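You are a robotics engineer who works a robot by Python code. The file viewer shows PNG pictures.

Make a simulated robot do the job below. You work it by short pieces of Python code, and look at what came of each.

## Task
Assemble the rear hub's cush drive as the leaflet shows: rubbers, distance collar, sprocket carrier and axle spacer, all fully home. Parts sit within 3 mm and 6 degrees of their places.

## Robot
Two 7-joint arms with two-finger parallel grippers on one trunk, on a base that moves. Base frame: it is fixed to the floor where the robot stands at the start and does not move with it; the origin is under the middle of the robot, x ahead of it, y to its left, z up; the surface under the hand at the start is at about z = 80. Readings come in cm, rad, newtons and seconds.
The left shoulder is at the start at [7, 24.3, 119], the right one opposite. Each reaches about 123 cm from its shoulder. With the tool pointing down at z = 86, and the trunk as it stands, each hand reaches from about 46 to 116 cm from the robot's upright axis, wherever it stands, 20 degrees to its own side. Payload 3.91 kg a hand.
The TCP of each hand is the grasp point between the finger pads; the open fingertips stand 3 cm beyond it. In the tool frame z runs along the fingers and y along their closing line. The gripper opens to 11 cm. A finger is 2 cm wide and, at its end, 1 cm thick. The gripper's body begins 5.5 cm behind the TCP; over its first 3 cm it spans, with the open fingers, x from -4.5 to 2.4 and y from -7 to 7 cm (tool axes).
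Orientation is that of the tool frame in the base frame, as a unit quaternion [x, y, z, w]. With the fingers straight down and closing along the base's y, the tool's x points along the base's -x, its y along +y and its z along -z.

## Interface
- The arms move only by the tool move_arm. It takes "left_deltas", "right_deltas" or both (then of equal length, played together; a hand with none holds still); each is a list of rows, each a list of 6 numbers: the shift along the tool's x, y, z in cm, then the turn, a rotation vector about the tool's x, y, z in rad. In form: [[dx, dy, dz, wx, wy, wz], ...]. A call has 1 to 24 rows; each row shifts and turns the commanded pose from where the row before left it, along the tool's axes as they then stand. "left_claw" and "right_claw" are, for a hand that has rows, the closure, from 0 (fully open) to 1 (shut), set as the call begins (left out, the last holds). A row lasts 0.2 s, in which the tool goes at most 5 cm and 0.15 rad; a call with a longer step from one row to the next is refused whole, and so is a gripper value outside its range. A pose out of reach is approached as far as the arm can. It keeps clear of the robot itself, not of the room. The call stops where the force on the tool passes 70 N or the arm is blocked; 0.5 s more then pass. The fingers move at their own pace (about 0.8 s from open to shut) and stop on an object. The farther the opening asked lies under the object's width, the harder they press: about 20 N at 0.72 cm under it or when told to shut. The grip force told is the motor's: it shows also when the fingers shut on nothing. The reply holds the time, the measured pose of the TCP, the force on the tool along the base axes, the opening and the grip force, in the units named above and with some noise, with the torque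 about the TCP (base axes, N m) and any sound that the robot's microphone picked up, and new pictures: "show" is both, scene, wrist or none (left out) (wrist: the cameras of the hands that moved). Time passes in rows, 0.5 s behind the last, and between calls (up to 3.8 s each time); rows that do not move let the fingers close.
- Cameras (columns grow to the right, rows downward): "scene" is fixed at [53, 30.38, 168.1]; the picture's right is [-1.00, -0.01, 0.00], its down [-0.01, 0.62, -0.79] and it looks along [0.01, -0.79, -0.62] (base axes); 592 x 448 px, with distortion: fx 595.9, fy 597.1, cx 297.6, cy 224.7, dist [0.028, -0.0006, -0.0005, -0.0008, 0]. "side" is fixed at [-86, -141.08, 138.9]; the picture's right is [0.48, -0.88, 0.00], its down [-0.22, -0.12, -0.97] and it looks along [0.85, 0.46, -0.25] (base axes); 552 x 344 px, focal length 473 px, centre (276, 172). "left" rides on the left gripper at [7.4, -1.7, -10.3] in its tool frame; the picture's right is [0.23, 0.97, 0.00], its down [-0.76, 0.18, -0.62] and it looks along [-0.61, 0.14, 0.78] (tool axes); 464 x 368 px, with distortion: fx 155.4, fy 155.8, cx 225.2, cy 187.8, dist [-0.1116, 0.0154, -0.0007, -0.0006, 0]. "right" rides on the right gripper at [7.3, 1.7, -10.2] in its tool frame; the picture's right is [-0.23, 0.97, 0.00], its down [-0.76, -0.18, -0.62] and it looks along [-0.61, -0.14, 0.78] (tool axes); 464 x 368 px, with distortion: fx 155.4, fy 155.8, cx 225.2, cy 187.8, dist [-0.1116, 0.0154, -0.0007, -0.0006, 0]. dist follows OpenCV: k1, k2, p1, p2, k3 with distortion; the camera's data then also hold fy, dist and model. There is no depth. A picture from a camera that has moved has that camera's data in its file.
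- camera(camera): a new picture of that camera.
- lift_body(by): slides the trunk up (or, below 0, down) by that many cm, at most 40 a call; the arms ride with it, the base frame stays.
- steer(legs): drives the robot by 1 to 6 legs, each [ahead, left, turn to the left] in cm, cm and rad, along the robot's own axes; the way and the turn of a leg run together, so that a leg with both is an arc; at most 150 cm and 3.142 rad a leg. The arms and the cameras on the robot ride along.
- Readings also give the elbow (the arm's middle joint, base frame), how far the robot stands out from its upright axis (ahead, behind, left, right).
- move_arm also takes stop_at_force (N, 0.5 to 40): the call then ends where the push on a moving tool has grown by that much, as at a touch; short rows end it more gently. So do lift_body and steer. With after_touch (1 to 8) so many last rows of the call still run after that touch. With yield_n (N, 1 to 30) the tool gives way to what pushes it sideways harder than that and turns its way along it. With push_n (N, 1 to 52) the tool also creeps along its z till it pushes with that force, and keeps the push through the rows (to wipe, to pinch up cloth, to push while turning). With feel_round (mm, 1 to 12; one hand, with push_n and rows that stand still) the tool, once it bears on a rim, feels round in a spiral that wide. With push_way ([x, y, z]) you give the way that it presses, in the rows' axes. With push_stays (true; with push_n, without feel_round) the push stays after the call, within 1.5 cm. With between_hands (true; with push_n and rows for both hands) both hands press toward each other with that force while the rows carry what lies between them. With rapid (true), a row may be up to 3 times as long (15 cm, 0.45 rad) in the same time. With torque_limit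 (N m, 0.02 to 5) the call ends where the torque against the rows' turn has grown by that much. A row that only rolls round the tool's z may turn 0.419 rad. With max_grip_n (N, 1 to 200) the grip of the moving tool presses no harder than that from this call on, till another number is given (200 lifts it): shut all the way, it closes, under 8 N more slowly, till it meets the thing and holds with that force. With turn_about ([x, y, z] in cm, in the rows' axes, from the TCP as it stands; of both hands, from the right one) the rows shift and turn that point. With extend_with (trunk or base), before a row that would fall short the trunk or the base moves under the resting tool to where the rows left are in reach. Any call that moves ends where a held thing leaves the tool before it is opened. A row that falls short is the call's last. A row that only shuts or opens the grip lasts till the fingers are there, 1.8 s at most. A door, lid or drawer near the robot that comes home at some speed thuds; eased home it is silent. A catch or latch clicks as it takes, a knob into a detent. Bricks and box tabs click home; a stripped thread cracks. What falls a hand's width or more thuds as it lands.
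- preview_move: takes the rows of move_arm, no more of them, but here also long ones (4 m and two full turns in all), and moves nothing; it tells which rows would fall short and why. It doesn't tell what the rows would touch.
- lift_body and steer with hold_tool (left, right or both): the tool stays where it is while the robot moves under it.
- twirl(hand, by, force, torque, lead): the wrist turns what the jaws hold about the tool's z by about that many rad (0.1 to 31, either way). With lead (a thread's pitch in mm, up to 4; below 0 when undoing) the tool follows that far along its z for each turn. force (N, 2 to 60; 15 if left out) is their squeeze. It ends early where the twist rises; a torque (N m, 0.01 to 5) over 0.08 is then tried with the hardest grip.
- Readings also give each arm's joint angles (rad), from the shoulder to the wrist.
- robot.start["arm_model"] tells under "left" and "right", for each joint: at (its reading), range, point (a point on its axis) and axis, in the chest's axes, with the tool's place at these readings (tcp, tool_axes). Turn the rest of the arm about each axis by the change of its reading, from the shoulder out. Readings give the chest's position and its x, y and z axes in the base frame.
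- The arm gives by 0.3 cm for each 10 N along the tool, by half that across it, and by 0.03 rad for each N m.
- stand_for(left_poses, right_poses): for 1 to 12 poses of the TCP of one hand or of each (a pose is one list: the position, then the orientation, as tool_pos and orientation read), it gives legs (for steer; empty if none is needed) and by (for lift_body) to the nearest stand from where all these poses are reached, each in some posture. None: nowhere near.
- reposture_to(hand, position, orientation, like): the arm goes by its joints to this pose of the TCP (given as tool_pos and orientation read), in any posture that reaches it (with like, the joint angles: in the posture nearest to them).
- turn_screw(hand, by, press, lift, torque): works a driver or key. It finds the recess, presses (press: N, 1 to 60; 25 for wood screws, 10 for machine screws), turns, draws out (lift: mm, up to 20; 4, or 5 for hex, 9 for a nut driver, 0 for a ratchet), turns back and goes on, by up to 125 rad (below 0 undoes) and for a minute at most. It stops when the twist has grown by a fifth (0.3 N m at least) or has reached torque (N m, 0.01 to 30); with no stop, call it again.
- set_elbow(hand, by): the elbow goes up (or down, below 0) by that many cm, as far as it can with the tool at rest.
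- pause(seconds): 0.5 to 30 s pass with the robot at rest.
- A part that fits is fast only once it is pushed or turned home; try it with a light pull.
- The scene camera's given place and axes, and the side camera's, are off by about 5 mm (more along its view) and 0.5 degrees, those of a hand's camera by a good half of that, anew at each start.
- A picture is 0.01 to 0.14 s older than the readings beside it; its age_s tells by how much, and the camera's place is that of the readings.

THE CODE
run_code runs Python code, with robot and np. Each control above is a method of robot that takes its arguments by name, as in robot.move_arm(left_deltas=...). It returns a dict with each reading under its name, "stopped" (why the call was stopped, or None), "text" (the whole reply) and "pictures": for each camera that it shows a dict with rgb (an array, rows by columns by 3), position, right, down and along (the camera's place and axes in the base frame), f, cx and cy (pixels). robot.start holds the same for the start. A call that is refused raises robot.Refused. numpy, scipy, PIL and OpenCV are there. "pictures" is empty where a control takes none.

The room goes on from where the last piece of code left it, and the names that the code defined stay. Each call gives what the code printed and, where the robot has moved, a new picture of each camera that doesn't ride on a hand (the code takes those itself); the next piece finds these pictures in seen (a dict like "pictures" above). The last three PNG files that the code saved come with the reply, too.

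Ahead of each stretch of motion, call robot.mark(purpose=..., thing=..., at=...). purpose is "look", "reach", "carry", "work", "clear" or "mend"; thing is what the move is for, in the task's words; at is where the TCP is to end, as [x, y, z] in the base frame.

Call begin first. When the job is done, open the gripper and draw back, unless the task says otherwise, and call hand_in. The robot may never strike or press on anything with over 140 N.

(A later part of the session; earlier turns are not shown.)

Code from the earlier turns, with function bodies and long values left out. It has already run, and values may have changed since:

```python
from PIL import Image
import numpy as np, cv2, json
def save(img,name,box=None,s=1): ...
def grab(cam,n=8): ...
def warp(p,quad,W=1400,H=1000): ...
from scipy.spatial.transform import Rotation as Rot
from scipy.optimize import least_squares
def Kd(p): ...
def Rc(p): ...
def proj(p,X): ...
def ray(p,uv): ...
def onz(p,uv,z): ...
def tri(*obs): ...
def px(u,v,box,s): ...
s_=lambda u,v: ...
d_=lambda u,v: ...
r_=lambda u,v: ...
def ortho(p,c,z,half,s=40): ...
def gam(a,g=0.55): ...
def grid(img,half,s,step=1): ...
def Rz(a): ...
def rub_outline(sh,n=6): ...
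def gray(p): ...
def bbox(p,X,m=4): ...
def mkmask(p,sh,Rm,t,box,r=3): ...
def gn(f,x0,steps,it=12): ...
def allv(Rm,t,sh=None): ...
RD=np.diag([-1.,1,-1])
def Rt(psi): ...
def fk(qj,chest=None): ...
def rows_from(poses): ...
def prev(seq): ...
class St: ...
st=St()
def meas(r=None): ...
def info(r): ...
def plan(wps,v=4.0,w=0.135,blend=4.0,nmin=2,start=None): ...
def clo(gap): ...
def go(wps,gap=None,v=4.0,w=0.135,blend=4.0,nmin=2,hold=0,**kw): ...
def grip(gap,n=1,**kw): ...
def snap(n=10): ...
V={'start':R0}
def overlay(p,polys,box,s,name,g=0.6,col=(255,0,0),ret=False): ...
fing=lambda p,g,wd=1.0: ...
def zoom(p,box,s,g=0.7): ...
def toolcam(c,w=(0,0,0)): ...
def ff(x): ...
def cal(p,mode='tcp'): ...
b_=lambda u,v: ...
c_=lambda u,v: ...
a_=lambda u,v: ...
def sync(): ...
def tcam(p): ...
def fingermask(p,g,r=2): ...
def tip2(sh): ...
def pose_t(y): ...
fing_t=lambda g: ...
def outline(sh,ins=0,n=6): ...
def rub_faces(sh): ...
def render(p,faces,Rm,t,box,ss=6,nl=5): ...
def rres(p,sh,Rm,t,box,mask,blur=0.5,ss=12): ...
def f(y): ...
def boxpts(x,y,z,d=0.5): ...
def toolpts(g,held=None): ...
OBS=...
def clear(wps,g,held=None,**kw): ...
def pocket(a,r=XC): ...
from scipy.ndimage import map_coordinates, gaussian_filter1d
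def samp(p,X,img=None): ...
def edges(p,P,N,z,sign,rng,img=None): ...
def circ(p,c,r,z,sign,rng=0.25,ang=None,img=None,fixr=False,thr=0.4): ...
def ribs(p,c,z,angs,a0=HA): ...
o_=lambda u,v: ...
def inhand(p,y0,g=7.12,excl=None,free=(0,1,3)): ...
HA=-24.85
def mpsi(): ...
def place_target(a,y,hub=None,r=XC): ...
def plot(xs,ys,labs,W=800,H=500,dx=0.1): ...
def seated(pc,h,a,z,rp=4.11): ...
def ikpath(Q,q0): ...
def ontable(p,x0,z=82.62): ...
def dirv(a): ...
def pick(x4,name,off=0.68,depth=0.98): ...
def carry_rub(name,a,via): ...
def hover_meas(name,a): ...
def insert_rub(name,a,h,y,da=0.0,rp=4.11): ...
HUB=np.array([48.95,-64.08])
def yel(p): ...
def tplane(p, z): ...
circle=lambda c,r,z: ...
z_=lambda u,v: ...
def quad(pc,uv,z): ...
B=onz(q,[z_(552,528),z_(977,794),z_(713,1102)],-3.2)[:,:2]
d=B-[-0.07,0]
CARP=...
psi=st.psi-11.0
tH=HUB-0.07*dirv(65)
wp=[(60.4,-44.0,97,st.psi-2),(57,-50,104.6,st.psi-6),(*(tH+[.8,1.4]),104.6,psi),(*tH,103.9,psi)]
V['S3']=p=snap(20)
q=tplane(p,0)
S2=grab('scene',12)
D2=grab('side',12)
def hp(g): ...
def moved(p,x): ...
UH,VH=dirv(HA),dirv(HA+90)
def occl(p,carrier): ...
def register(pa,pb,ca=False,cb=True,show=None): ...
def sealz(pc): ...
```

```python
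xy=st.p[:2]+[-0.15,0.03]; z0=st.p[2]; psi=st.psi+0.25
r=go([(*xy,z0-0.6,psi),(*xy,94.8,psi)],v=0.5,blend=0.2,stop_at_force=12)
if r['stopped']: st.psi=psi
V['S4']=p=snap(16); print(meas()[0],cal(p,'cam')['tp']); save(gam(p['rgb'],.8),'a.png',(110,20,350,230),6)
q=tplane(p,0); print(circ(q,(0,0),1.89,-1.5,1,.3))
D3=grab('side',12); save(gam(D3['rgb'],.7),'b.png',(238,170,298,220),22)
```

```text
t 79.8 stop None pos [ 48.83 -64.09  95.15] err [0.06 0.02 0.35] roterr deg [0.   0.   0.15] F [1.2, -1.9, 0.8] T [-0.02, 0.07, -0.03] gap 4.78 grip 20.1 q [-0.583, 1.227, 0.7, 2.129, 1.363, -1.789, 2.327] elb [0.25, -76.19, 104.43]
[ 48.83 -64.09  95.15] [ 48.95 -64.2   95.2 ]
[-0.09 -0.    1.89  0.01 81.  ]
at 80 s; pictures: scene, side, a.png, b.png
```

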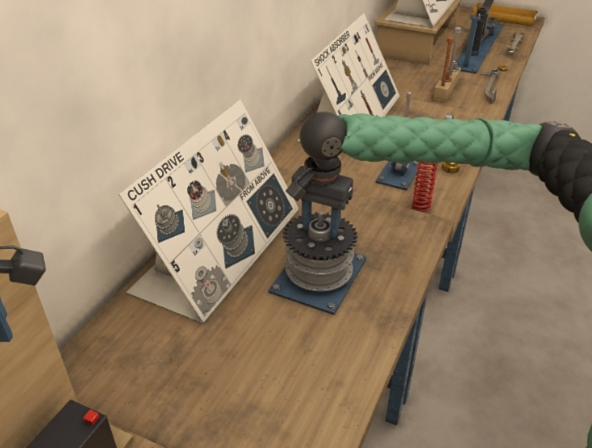

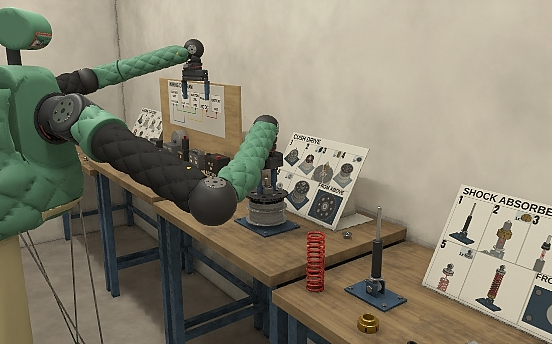

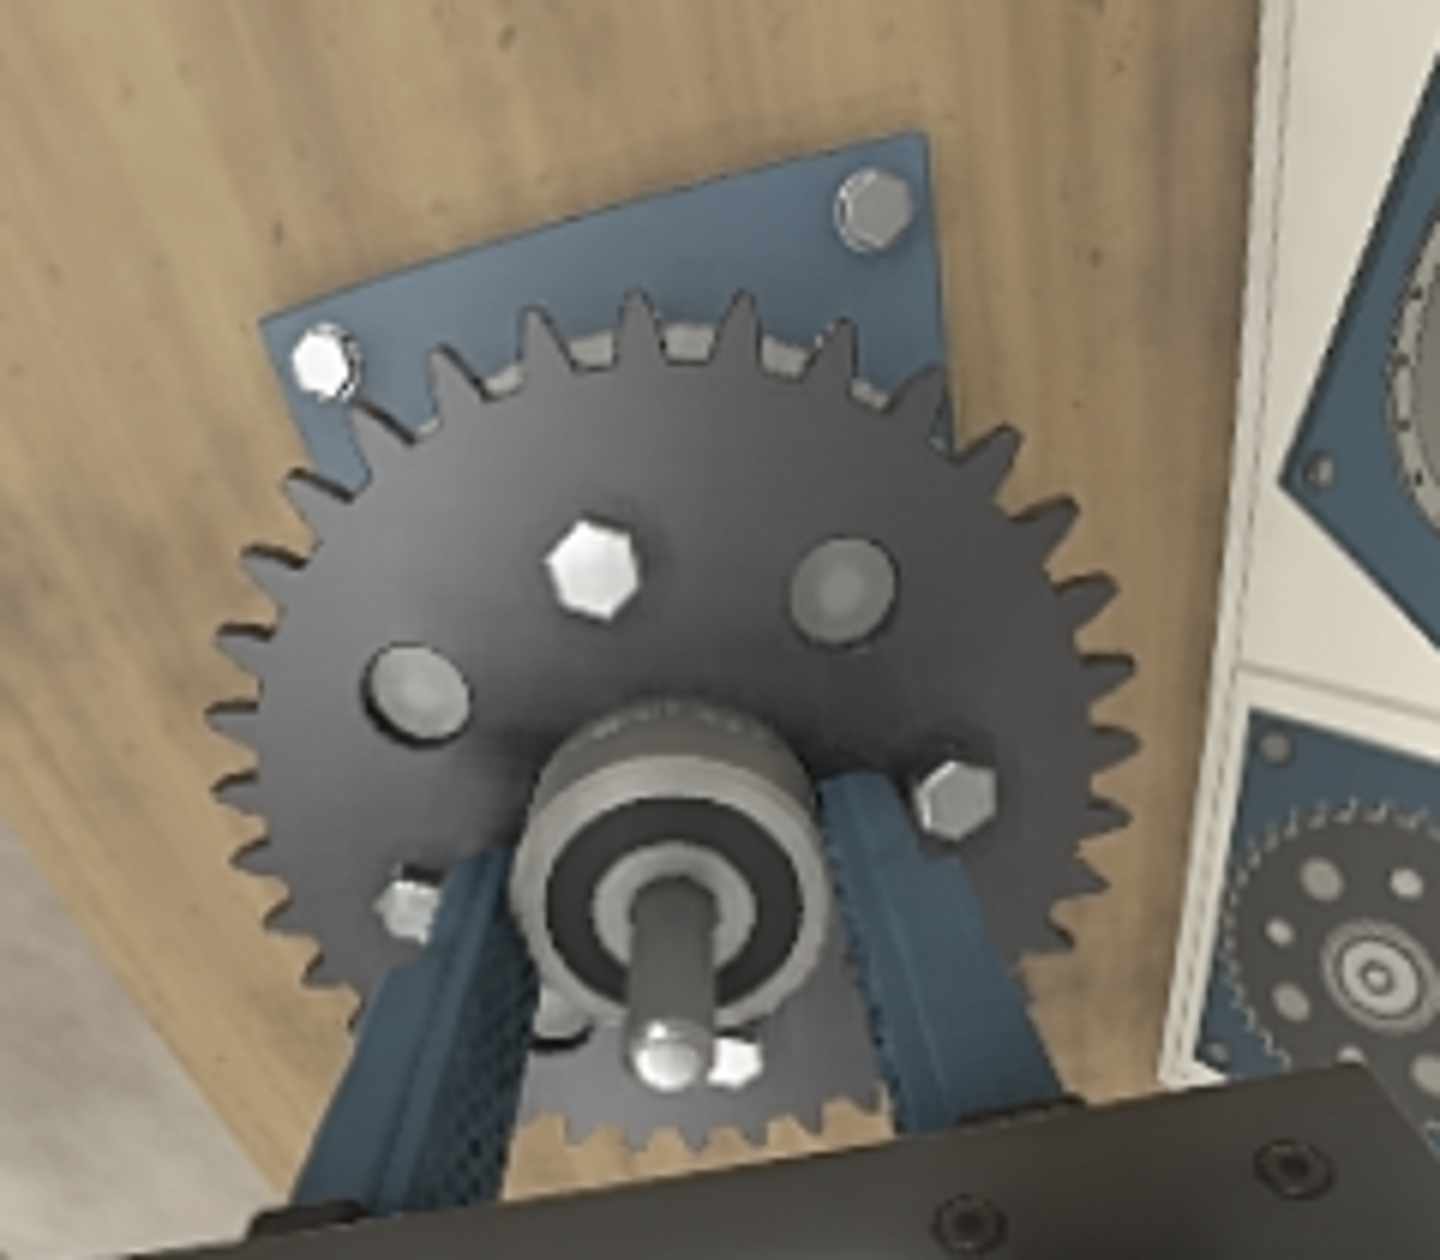

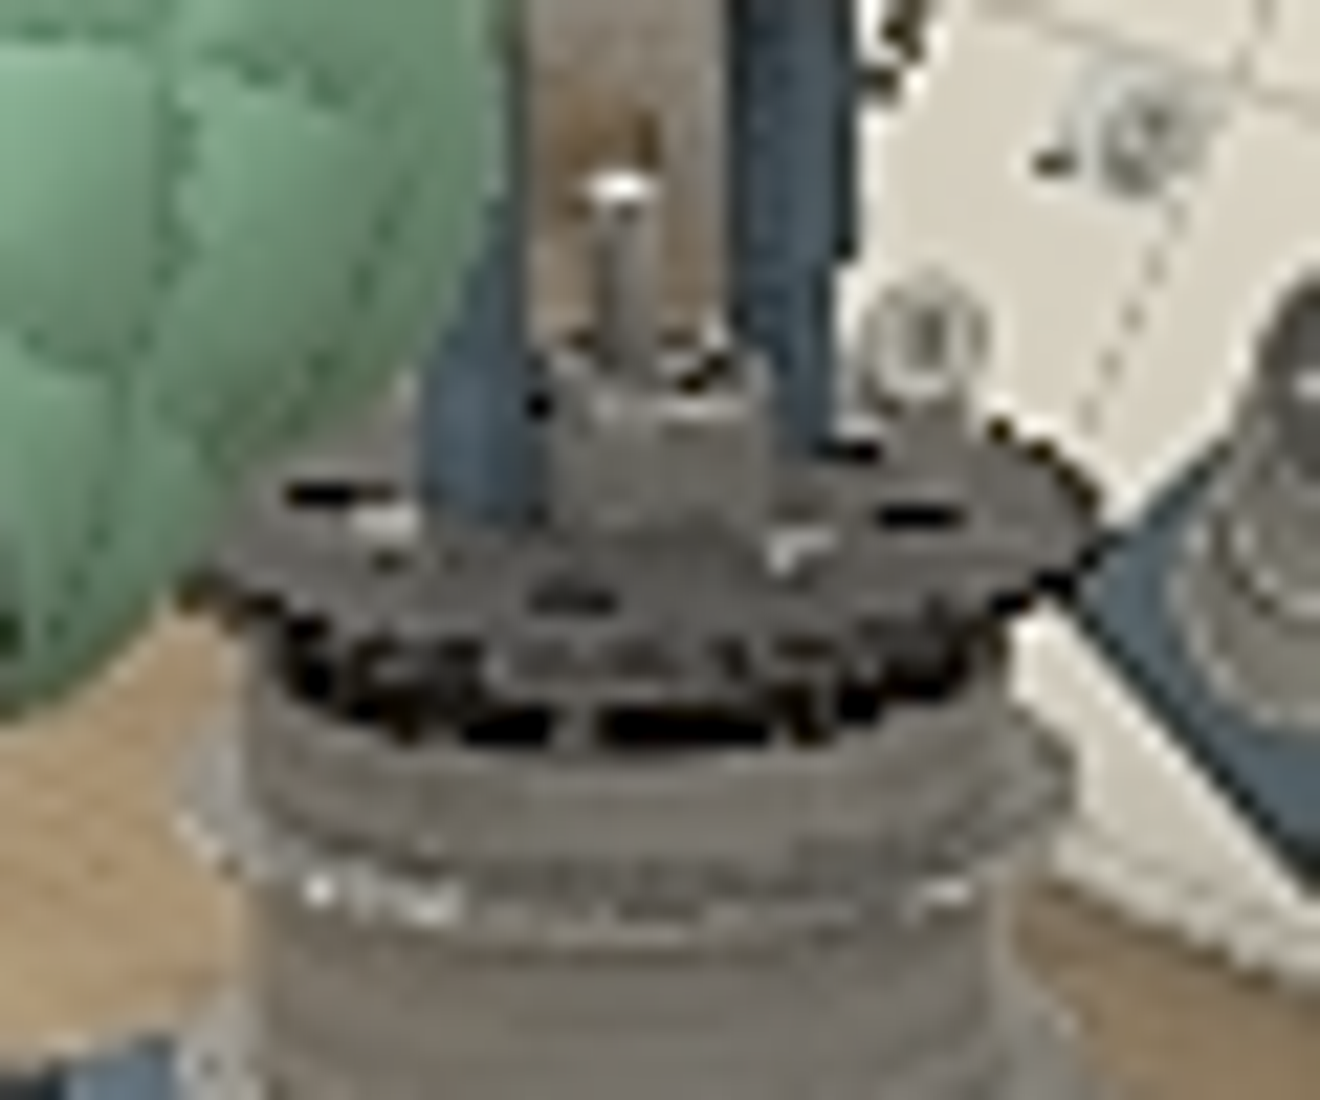

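```python
robot.mark(purpose='work',thing='sprocket carrier',at=[48.9,-64.1,95.1])
r=go([(*(st.p+[0,0,-0.75]),st.psi)],v=0.25,hold=3)
V['S5']=p=snap(16); print(meas()[0],cal(p,'cam')['tp']); print(r['text'].split('chest axes')[1])
for k in ('S4','S5'):
    q=tplane(V[k],0); print(k,circ(q,(0,0),1.89,-1.5,1,.3))
    A,Bm=register(V['K6'],V[k]); print('   tcp in K6 frame',Bm['tp'])
```

```text
t 81.7 stop None pos [ 49.01 -64.06  94.93] err [0.24 0.05 0.88] roterr deg [0.   0.   0.15] F [0.0, -0.7, 19.7] T [0.09, 0.13, -0.03] gap 4.78 grip 20.1 q [-0.602, 1.236, 0.709, 2.124, 1.37, -1.775, 2.325] elb [0.23, -76.22, 104.81]
[ 49.01 -64.06  94.93] [ 48.87 -64.11  95.12]
: [[1.0, 0.0, -0.0068], [0.0, 1.0, 0.0032], [0.0068, -0.0032, 1.0]]
S4 [-0.09 -0.    1.89  0.01 81.  ]
  n 42938 shift [ 0.1  -0.18  0.07] rot [ 0.09  0.04 -0.08] leaf -0.42797665543572033 [-0.22 -1.73] rms 0.025 0.1162
   tcp in K6 frame [ 48.92 -64.25  95.21]
S5 [-0.01 -0.03  1.92  0.01 80.  ]
  n 42776 shift [-0.1  -0.22  0.17] rot [ 0.2  -0.07 -0.06] leaf -0.6849840492768441 [-0.17 -1.72] rms 0.0248 0.1445
   tcp in K6 frame [ 48.92 -64.24  95.07]
at 82 s; pictures: scene, side
```

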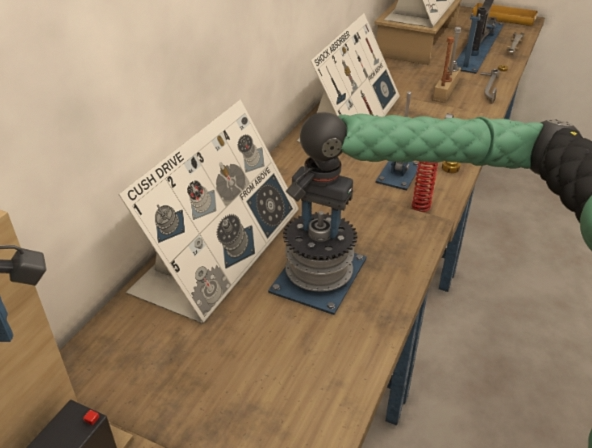

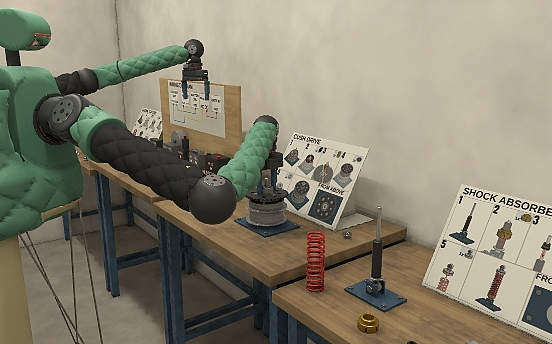

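```python
robot.mark(purpose='clear',thing='sprocket carrier',at=[48.9,-64.1,95.1])
r=go([(*(st.p+[0,0,0.6]),st.psi)],nmin=1)
r=grip(5.6)
V['S6']=snap(12)
st.p=np.array([48.93,-64.1,95.08])
SP=np.array([50.42,-93.0]); OBS['spr']=(48.95,-64.08,7.6,91.9); OBS['boss']=(48.95,-64.08,2.4,93.7)
wp=[(*(HUB+0.8*dirv(-114.85)),98.6,st.psi),(46.5,-72,98.6,st.psi),(49.3,-90,93.5,-114.85),(*SP,90.5,-114.85),(*SP,87.3,-114.85)]
clear(wp+[(*SP,83.5,-114.85)],5.6,blend=2.5)
```

```text
t 82.2 stop None pos [ 49.02 -64.07  94.93] err [0.25 0.04 0.28] roterr deg [0.   0.   0.15] F [-1.1, 1.9, 4.2] T [0.0, 0.09, -0.02] gap 4.78 grip 20.5 q [-0.6, 1.234, 0.712, 2.128, 1.37, -1.778, 2.327] elb [0.37, -76.08, 104.67]
t 83.5 stop None pos [ 48.99 -64.02  94.96] err [0.22 0.09 0.31] roterr deg [-0.06  0.1  -0.01] F [-0.6, -0.1, -0.1] T [0.0, 0.02, 0.01] gap 5.59 grip 0.0 q [-0.597, 1.234, 0.71, 2.129, 1.372, -1.782, 2.33] elb [0.37, -76.08, 104.67]
13 rows {'axle': 2.1, 'hub': 2.9, 'spacer': 0.9, 'rub': 1.7, 'collar': 1.9, 'spr': 0.2, 'boss': 0.4, 'leaflet': 2.1}
at 83 s; pictures: scene, side
```

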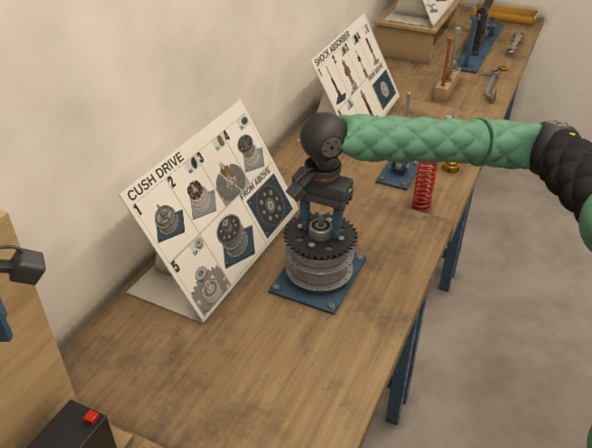

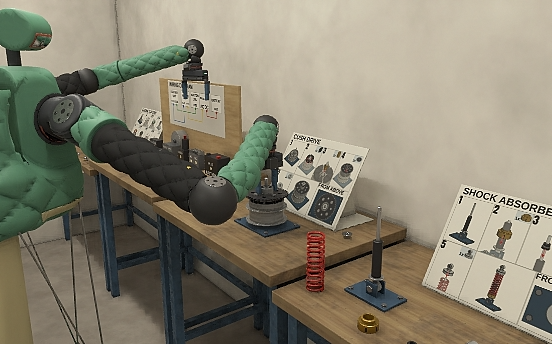

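```python
for a in (-120,-114.85,-110,-105,-100):
    print(a,end=' '); clear([(*SP,83.5,a)],5.0,start=np.r_[SP,90,a])
PS=-108
wp=[(*(HUB+0.8*dirv(-114.85)),98.6,st.psi),(46.5,-72,98.6,st.psi),(49.3,-90,93.5,PS),(*SP,90.5,PS),(*SP,87.3,PS)]
clear(wp,5.6,blend=2.5)
robot.mark(purpose='reach',thing='axle spacer',at=[float(SP[0]),float(SP[1]),83.6])
r=go(wp,blend=2.5)
V['P1']=p=snap(16); pc=cal(p); print(pc['tp'],cal(p,'cam')['tp'])
for z in (81.2,81.4,81.6): print(z,circ(pc,SP,1.7,z,-1,0.35),circ(pc,SP,.65,z,1,0.3))
u,v=proj(pc,[*SP,81])[0].astype(int); save(zoom(p,(u-28,v-28,u+28,v+28),18,.9),'b.png'); save(gam(p['rgb'],.8),'a.png',None,2.5)
```

```text
-120 3 rows {'spacer': 0.6, 'leaflet': 1.2}
-114.85 3 rows {'spacer': 0.6, 'leaflet': 2.1}
-110 3 rows {'spacer': 0.6, 'leaflet': 2.5}
-105 3 rows {'spacer': 0.6, 'leaflet': 2.4}
-100 3 rows {'spacer': 0.6, 'leaflet': 1.8}
12 rows {'axle': 2.1, 'hub': 2.9, 'spacer': 2.8, 'rub': 1.7, 'collar': 1.9, 'spr': 0.2, 'boss': 0.4, 'leaflet': 2.9}
t 86.2 stop None pos [ 50.19 -93.13  86.87] err [-0.23 -0.13 -0.43] roterr deg [-0.09 -0.07 -0.07] F [-0.4, -0.1, 0.5] T [0.01, 0.04, -0.04] gap 5.59 grip 0.1 q [-0.646, 1.293, 0.682, 1.497, 1.346, -1.56, 1.642] elb [1.78, -76.68, 107.7]
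[ 50.19 -93.13  86.87] [ 50.22 -92.94  87.04]
81.2 [ 50.43 -93.14   1.7    0.01  90.  ] [ 50.42 -93.14   0.65   0.01  90.  ]
81.4 [ 50.48 -93.06   1.67   0.01  90.  ] [ 50.47 -93.06   0.64   0.01  90.  ]
81.6 [ 50.53 -92.98   1.65   0.01  90.  ] [ 50.52 -92.98   0.63   0.01  90.  ]
at 86 s; pictures: scene, side, b.png, a.png
```

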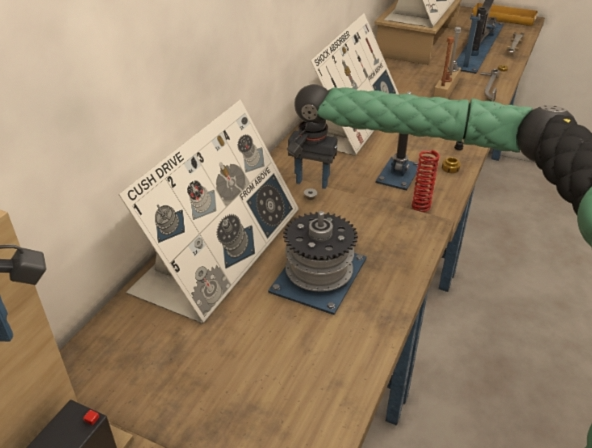

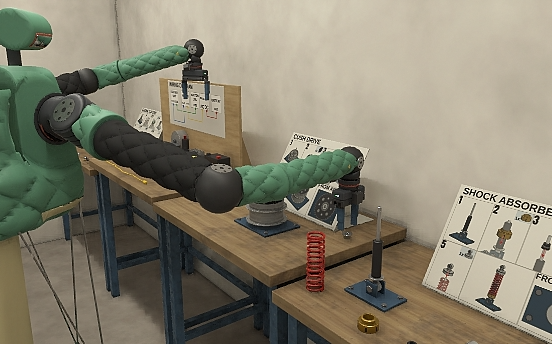

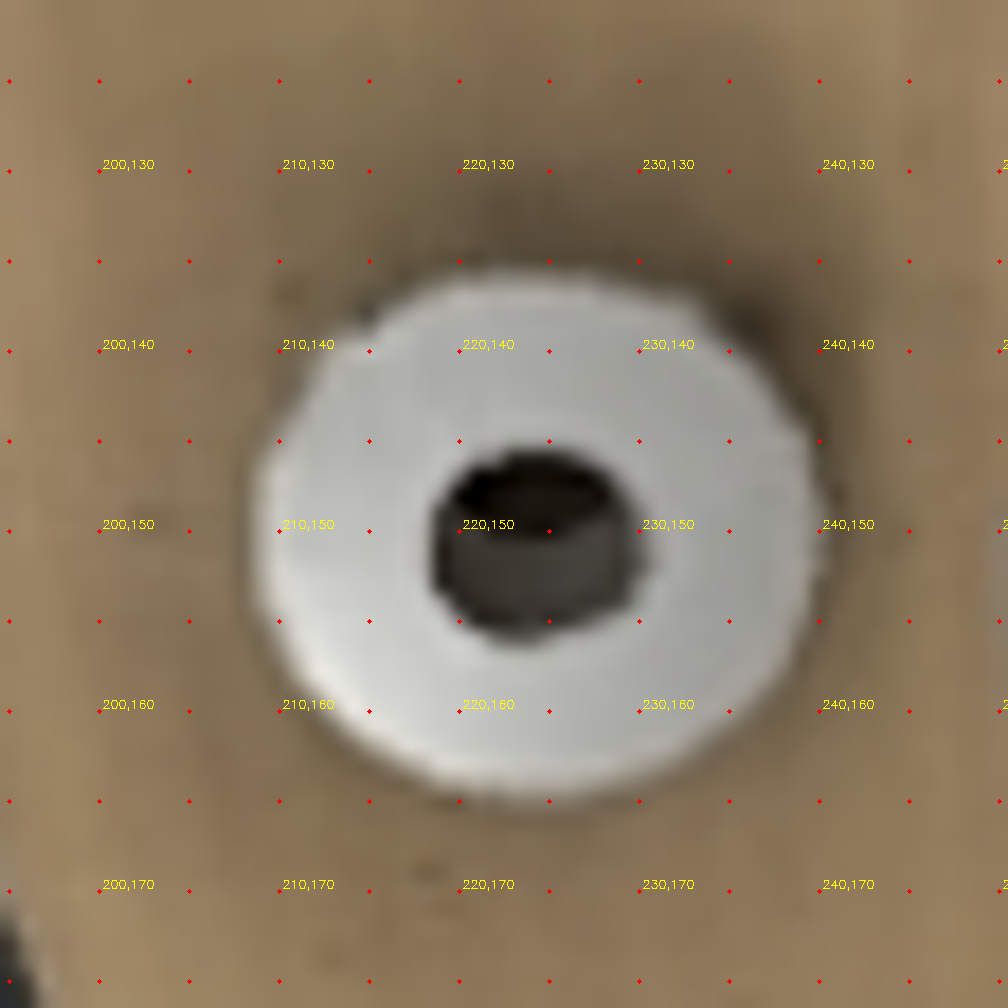

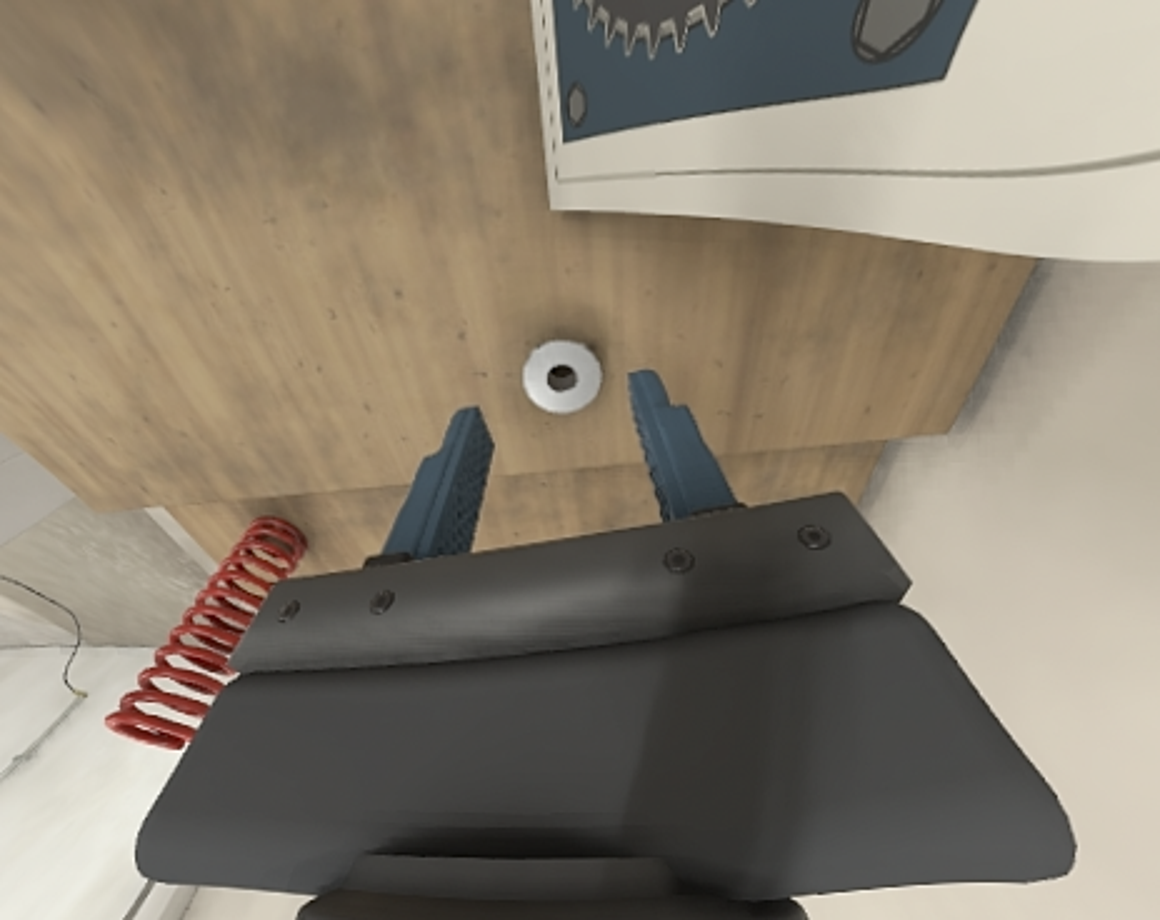

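```python
sync()
r=go([(50.46,-93.09,83.55,st.psi)],gap=4.6,v=0.5,stop_at_force=6)
if not r['stopped']:
    r=grip(2.5,n=2)
    V['P2']=p=snap(16); q=tplane(p,0); print(meas()[0],cal(p,'cam')['tp'])
    for z in (-2.0,-2.2,-2.4): print(z,circ(q,(0,0),1.68,z,-1,.3),circ(q,(0,0),.64,z,1,.3))
    save(zoom(p,(185,135,260,200),15,.9),'b.png')
```

```text
t 88.6 stop None pos [ 50.54 -93.12  83.45] err [ 0.08 -0.03 -0.1 ] roterr deg [-0.09 -0.07 -0.39] F [-1.0, -0.2, -0.1] T [-0.01, 0.0, 0.01] gap 4.59 grip 0.0 q [-0.628, 1.304, 0.597, 1.471, 1.358, -1.492, 1.642] elb [2.3, -77.03, 107.7]
t 89.6 stop None pos [ 50.57 -93.1   83.45] err [ 0.11 -0.01 -0.1 ] roterr deg [-0.07  0.09 -0.39] F [0.1, -0.1, 0.2] T [-0.02, -0.03, -0.03] gap 3.3 grip 15.8 q [-0.628, 1.306, 0.595, 1.471, 1.36, -1.492, 1.644] elb [2.3, -77.03, 107.7]
[ 50.57 -93.1   83.45] [ 50.63 -93.06  83.45]
-2.0 [-0.08 -0.01  1.68  0.02 83.  ] [-0.06 -0.    0.65  0.01 90.  ]
-2.2 [ 0.04 -0.04  1.71  0.02 83.  ] [ 0.06 -0.03  0.66  0.01 90.  ]
-2.4 [ 0.16 -0.08  1.73  0.02 83.  ] [ 0.18 -0.07  0.67  0.01 90.  ]
at 90 s; pictures: scene, side, b.png
```

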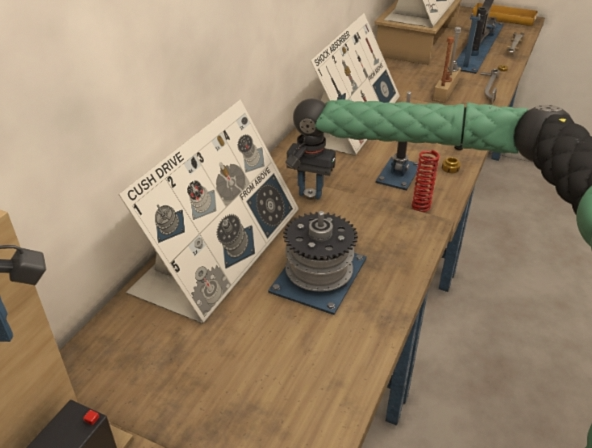

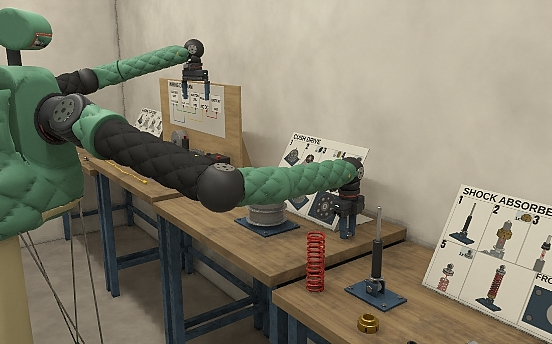

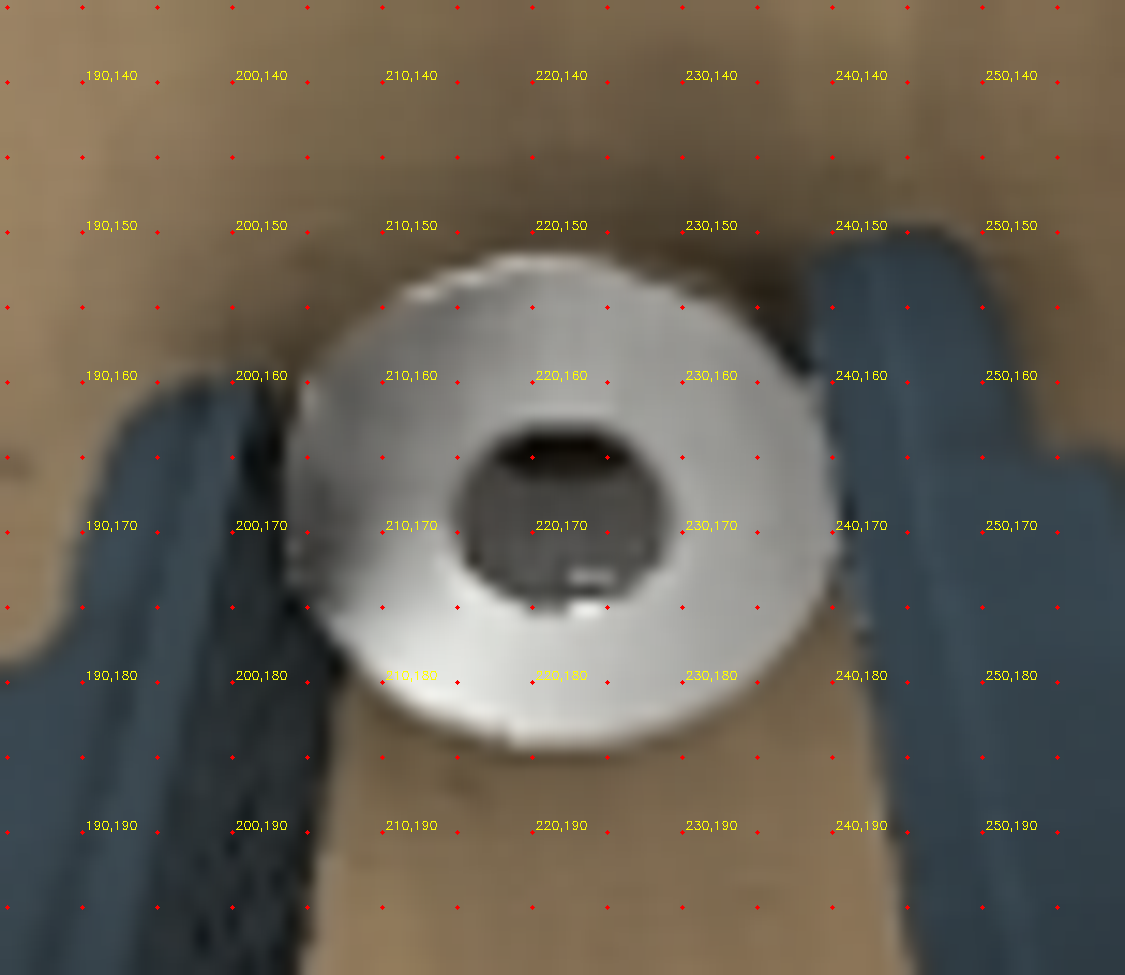

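```python
sync(); OBS.pop('spacer')
SPP=np.array([[r_*np.cos(a),r_*np.sin(a),z] for a in np.linspace(0,6.28,14) for r_,z in ((1.7,2),(1.1,3.45))])
tS=HUB-0.05*dirv(65)
wp=[(50.2,-92.9,90,st.psi),(49,-78,102,-113),(*(tS+[0,-1.2]),102,-114.85),(*tS,100.95,-114.85)]
clear(wp,3.3,SPP)
robot.mark(purpose='carry',thing='axle spacer',at=[float(tS[0]),float(tS[1]),97.15])
r=go(wp)
V['P3']=p=snap(20); pc=cal(p); print(pc['tp'],cal(p,'cam')['tp']); q=tplane(p,0)
print(circ(q,(0,0),1.68,-2.0,-1,.3),circ(q,(0,0),.64,-2.0,1,.3))
for z in (93.5,93.7,93.9):
    h=circ(pc,HUB,1.89,z,1,.3,ang=np.r_[-20:150:3]); print(z,h,pc['tR'].T@(np.array([h[0],h[1],z+3])-pc['tp']))
save(gam(p['rgb'],.8),'a.png',(130,40,330,220),7)
A,Bm=register(V['K6'],p); h=circ(A,HUB,1.5,89.33,1,rng=.35); print('axle top in tool',Bm['tR'].T@(np.array([h[0],h[1],96.78])-Bm['tp']),Bm['tR'][:,2]*57.3)
A,Bm=register(V['K4'],p); h=circ(A,HUB,1.5,89.1,1,rng=.35); print('axle top in tool',Bm['tR'].T@(np.array([h[0],h[1],96.55])-Bm['tp']),Bm['tR'][:,2]*57.3)
```

```text
12 rows {'axle': 0.9, 'collar': 5.6, 'spr': 5.6, 'boss': 3.8, 'leaflet': 2.5}
t 92.5 stop None pos [ 49.   -63.99 101.11] err [0.07 0.14 0.16] roterr deg [0.13 0.22 0.2 ] F [0.6, 0.0, -0.4] T [0.0, -0.01, 0.03] gap 3.3 grip 16.6 q [-0.604, 1.281, 0.813, 2.135, 1.459, -1.852, 2.36] elb [1.78, -76.84, 107.41]
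[ 49.   -63.99 101.11] [ 49.03 -63.99 101.19]
[-0.09 -0.02  1.69  0.02 79.  ] [-0.07 -0.01  0.66  0.01 64.  ]
93.5 [ 48.79 -64.13   1.92   0.01  57.  ] [-0.22 -0.11  4.61]
93.7 [ 48.85 -64.07   1.9    0.01  57.  ] [-0.14 -0.09  4.41]
93.9 [ 48.91 -64.     1.87   0.01  57.  ] [-0.05 -0.06  4.21]
  n 40665 shift [-0.   -0.13 -0.01] rot [-0.   -0.07 -0.09] leaf -0.322970379534499 [-0.17 -1.2 ] rms 0.0675 0.1138
axle top in tool [-0.09 -0.06  4.31] [ -0.15   0.13 -57.3 ]
  n 35115 shift [-0.14  0.03 -0.2 ] rot [-0.12 -0.04 -0.03] leaf -0.14198728921532794 [ 0.49 -1.91] rms 0.0143 0.0972
axle top in tool [-0.08 -0.06  4.37] [ -0.18   0.01 -57.3 ]
at 92 s; pictures: scene, side, a.png
```

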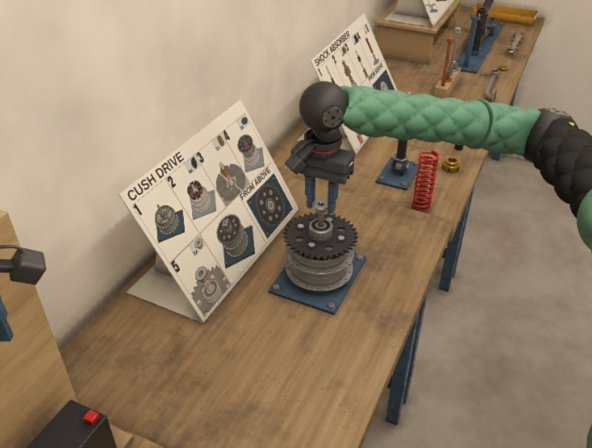

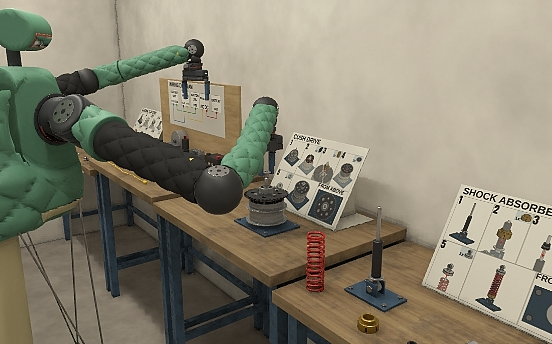

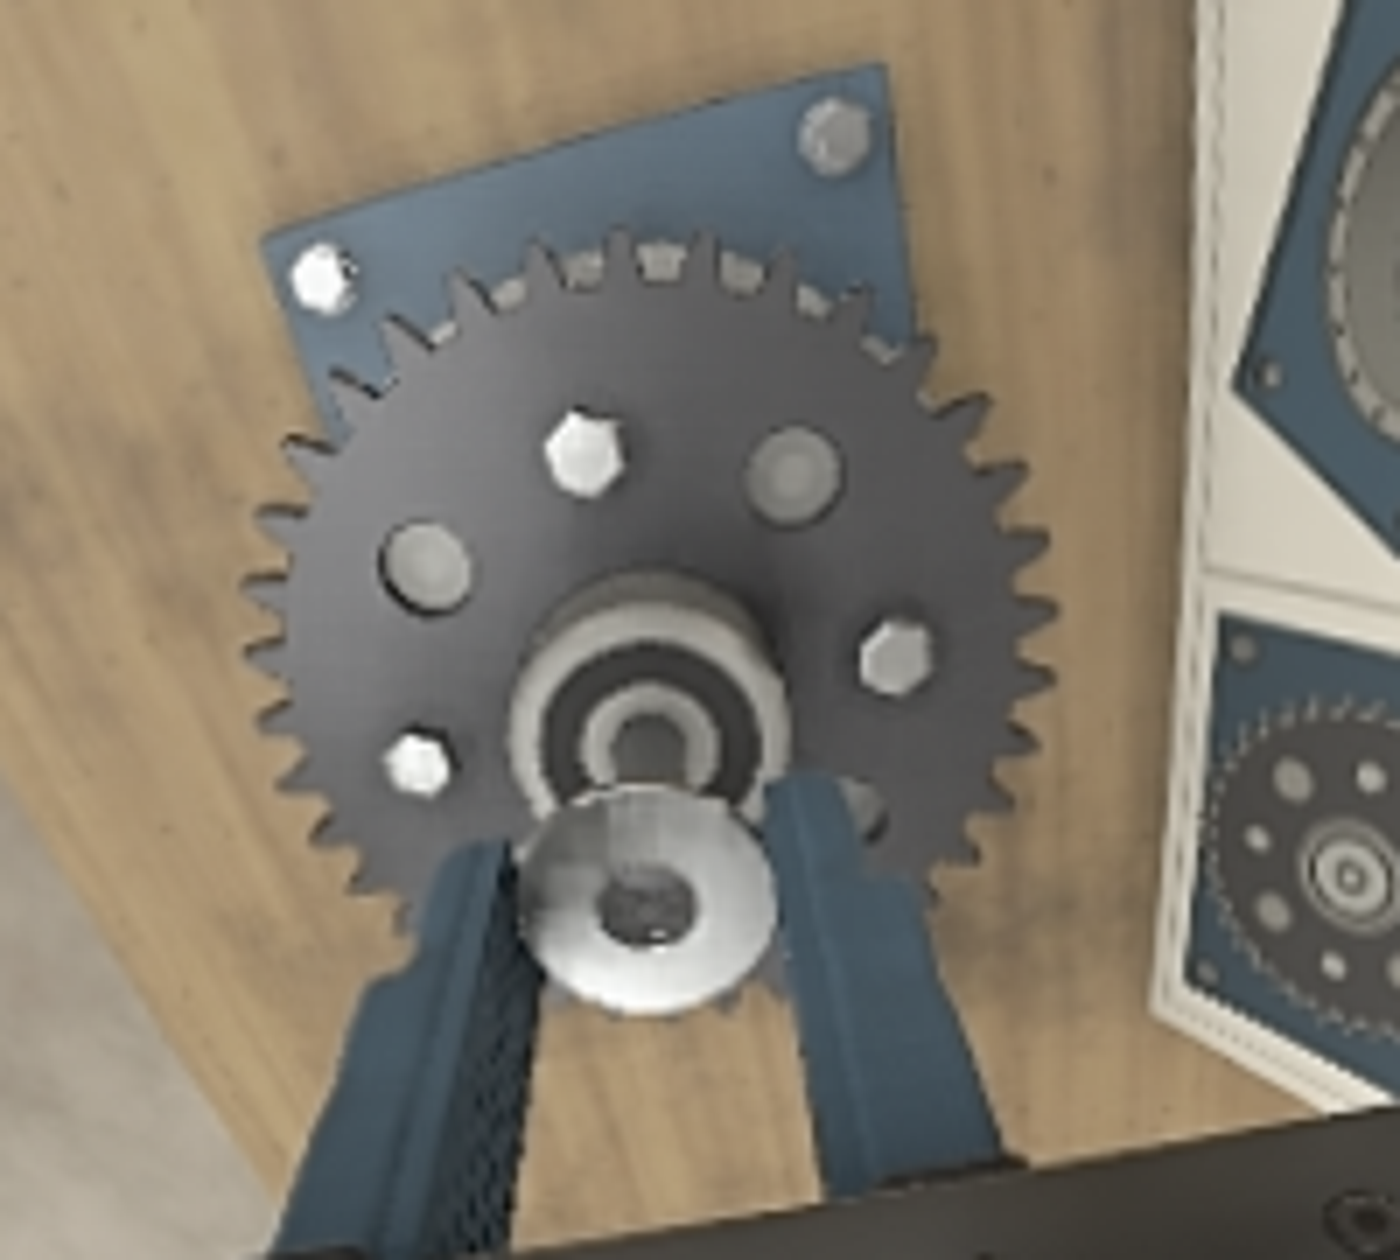

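```python
xy=st.p[:2]+[-0.12,-0.115]; z0=st.p[2]
r=go([(*xy,z0-0.3,st.psi),(*xy,z0-4.1,st.psi)],v=0.4,blend=0.1,stop_at_force=10,hold=2)
V['P4']=p=snap(16); pc=cal(p); print(pc['tp'],cal(p,'cam')['tp']); q=tplane(p,0)
print(circ(q,(0,0),1.68,-2.0,-1,.3))
for z in (-3.3,-3.5,-3.7): print(z,circ(q,(-.06,0),1.89,z,1,.2,ang=np.r_[125:235:3]))
save(gam(p['rgb'],.8),'a.png',(130,40,330,220),7)
S4=grab('scene',12); D4=grab('side',12)
save(np.hstack([np.array(Image.fromarray(gam(D4['rgb'],.7).astype(np.uint8)).crop((250,170,284,204)).resize((800,800),Image.BICUBIC)),np.array(Image.fromarray(gam(S4['rgb'],.7).astype(np.uint8)).crop((296,200,346,250)).resize((800,800),Image.BICUBIC))]),'b.png')
```

```text
t 95.6 stop None pos [ 48.9  -64.21  97.2 ] err [0.09 0.03 0.35] roterr deg [0.03 0.16 0.2 ] F [-0.2, -0.1, 8.6] T [0.03, 0.02, -0.03] gap 3.3 grip 16.2 q [-0.634, 1.26, 0.768, 2.131, 1.408, -1.791, 2.342] elb [0.84, -76.57, 106.22]
[ 48.9  -64.21  97.2 ] [ 48.99 -64.21  97.28]
[-0.03 -0.02  1.7   0.02 80.  ]
-3.3 [-0.09 -0.01  1.91  0.01 37.  ]
-3.5 [ 0.02 -0.04  1.94  0.01 37.  ]
-3.7 [ 0.12 -0.07  1.97  0.01 37.  ]
at 96 s; pictures: scene, side, a.png, b.png
```

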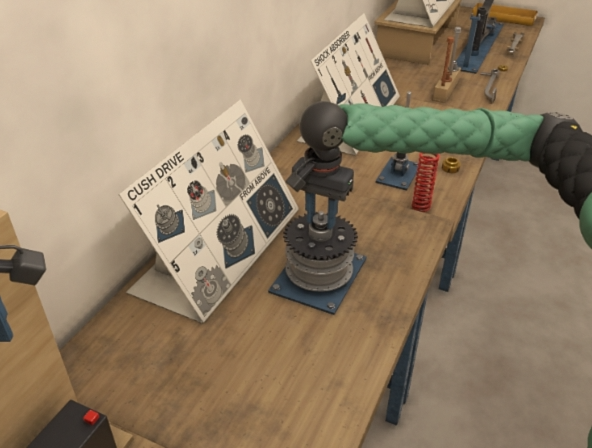

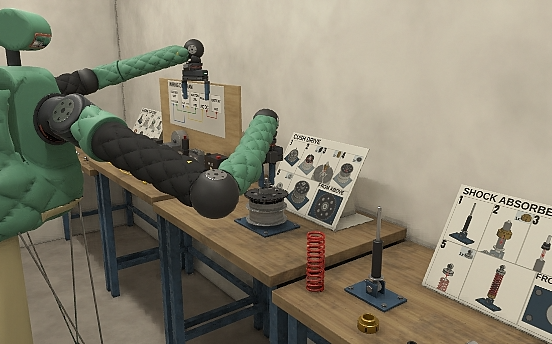

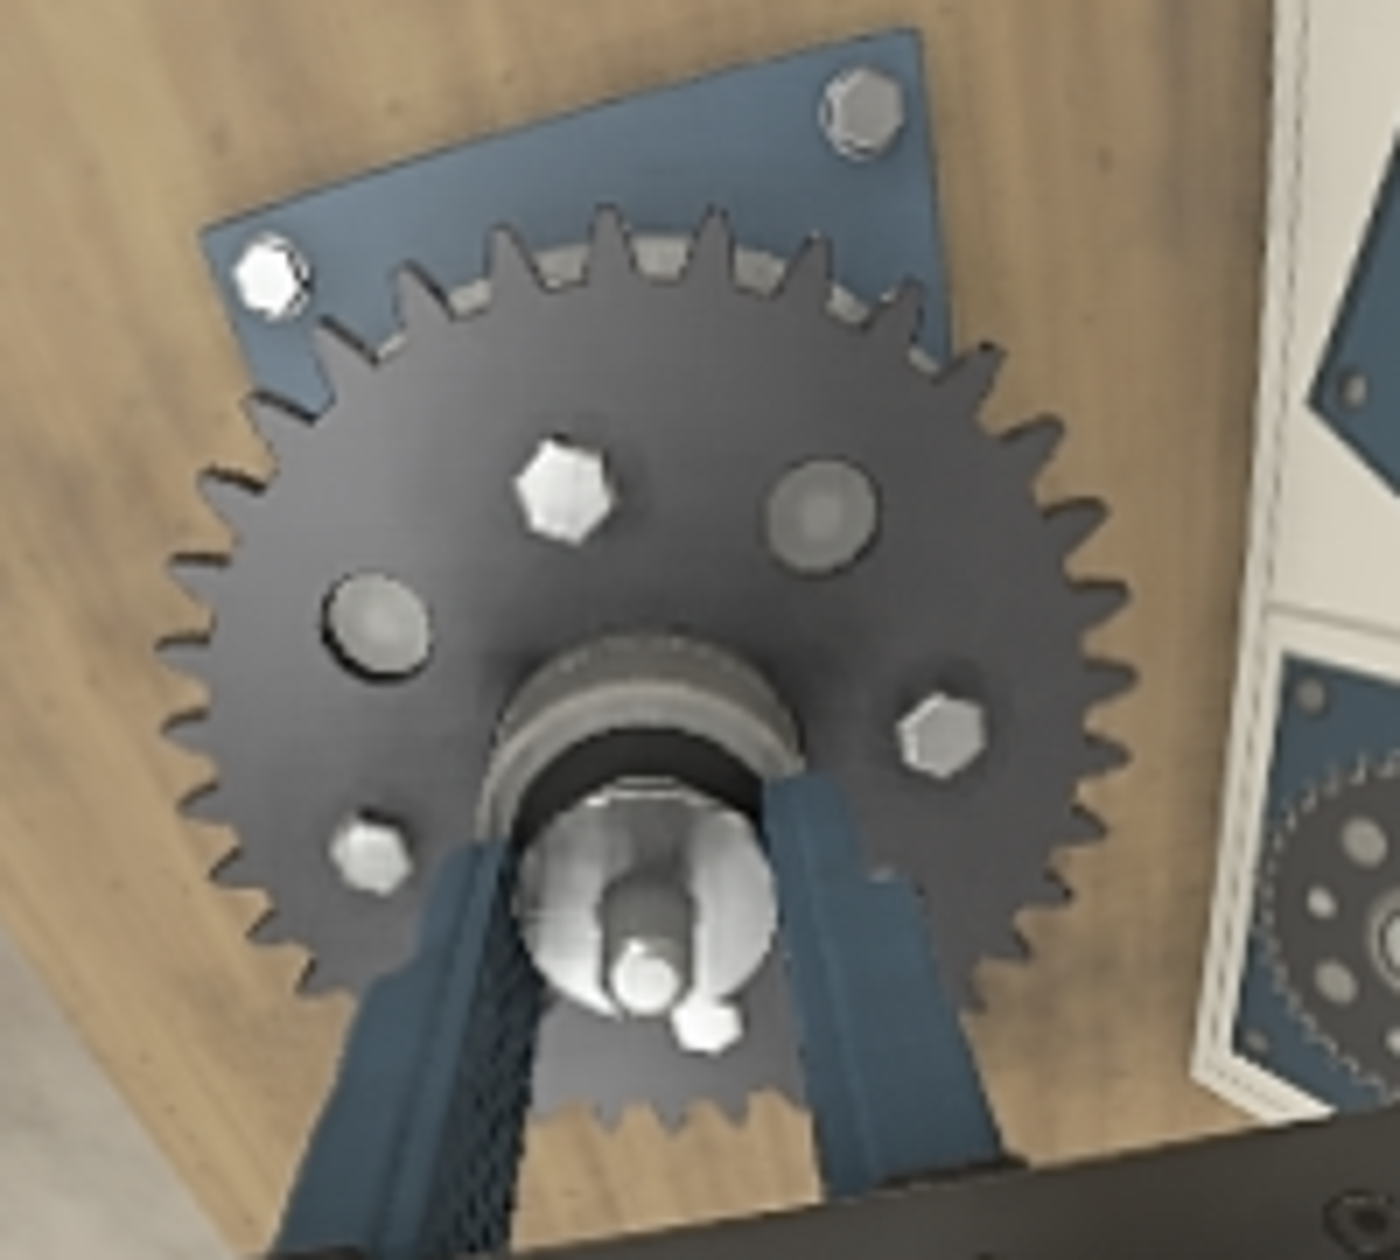

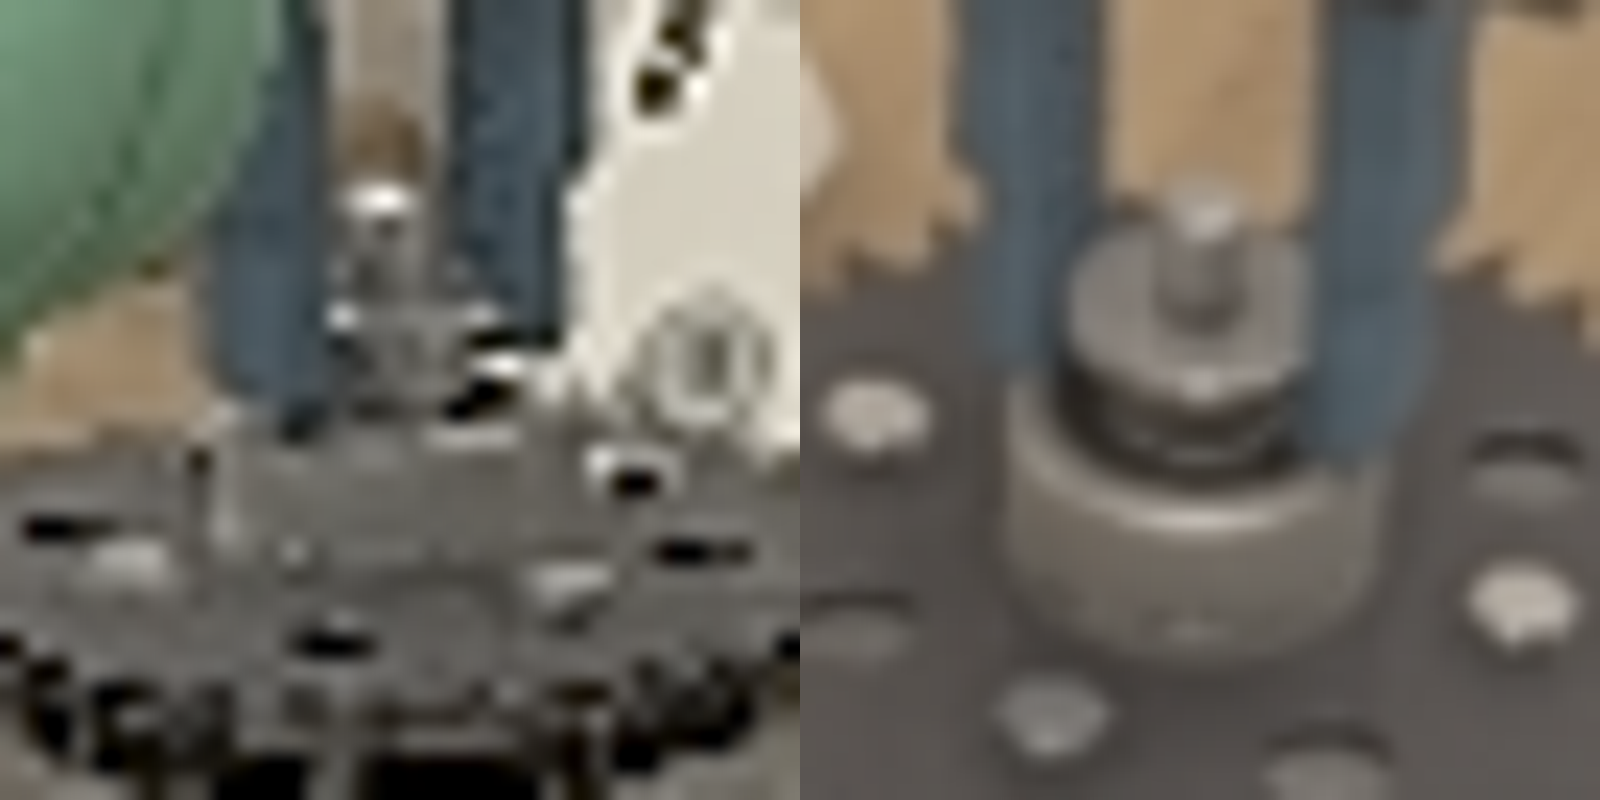

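```python
def leafimg(p,v0,v1,s0,s1,res=70):
    pc=cal(p); uh=dirv(HA-1.1); vh=np.array([-uh[1],uh[0]]); P0=np.r_[HUB+UH*13.9,80.0]; up=np.r_[uh*.5,.866]
    vs=np.arange(v0,v1,-1/res); ss=np.arange(s1,s0,-1/res)
    X=P0+ss[:,None,None]*up+vs[None,:,None]*np.r_[vh,0]; uv=proj(pc,X.reshape(-1,3)).reshape(len(ss),len(vs),2).astype(np.float32)
    return np.clip(cv2.remap(p['rgb'].astype(np.float32),uv[...,0],uv[...,1],cv2.INTER_CUBIC),0,255)
save(gam(leafimg(V['P3'],12,-5,0,15,80),.8),'a.png')
save(gam(leafimg(V['P3'],12,-21,0,28,42),.9),'b.png')
```

```text
at 96 s; pictures: a.png, b.png
```

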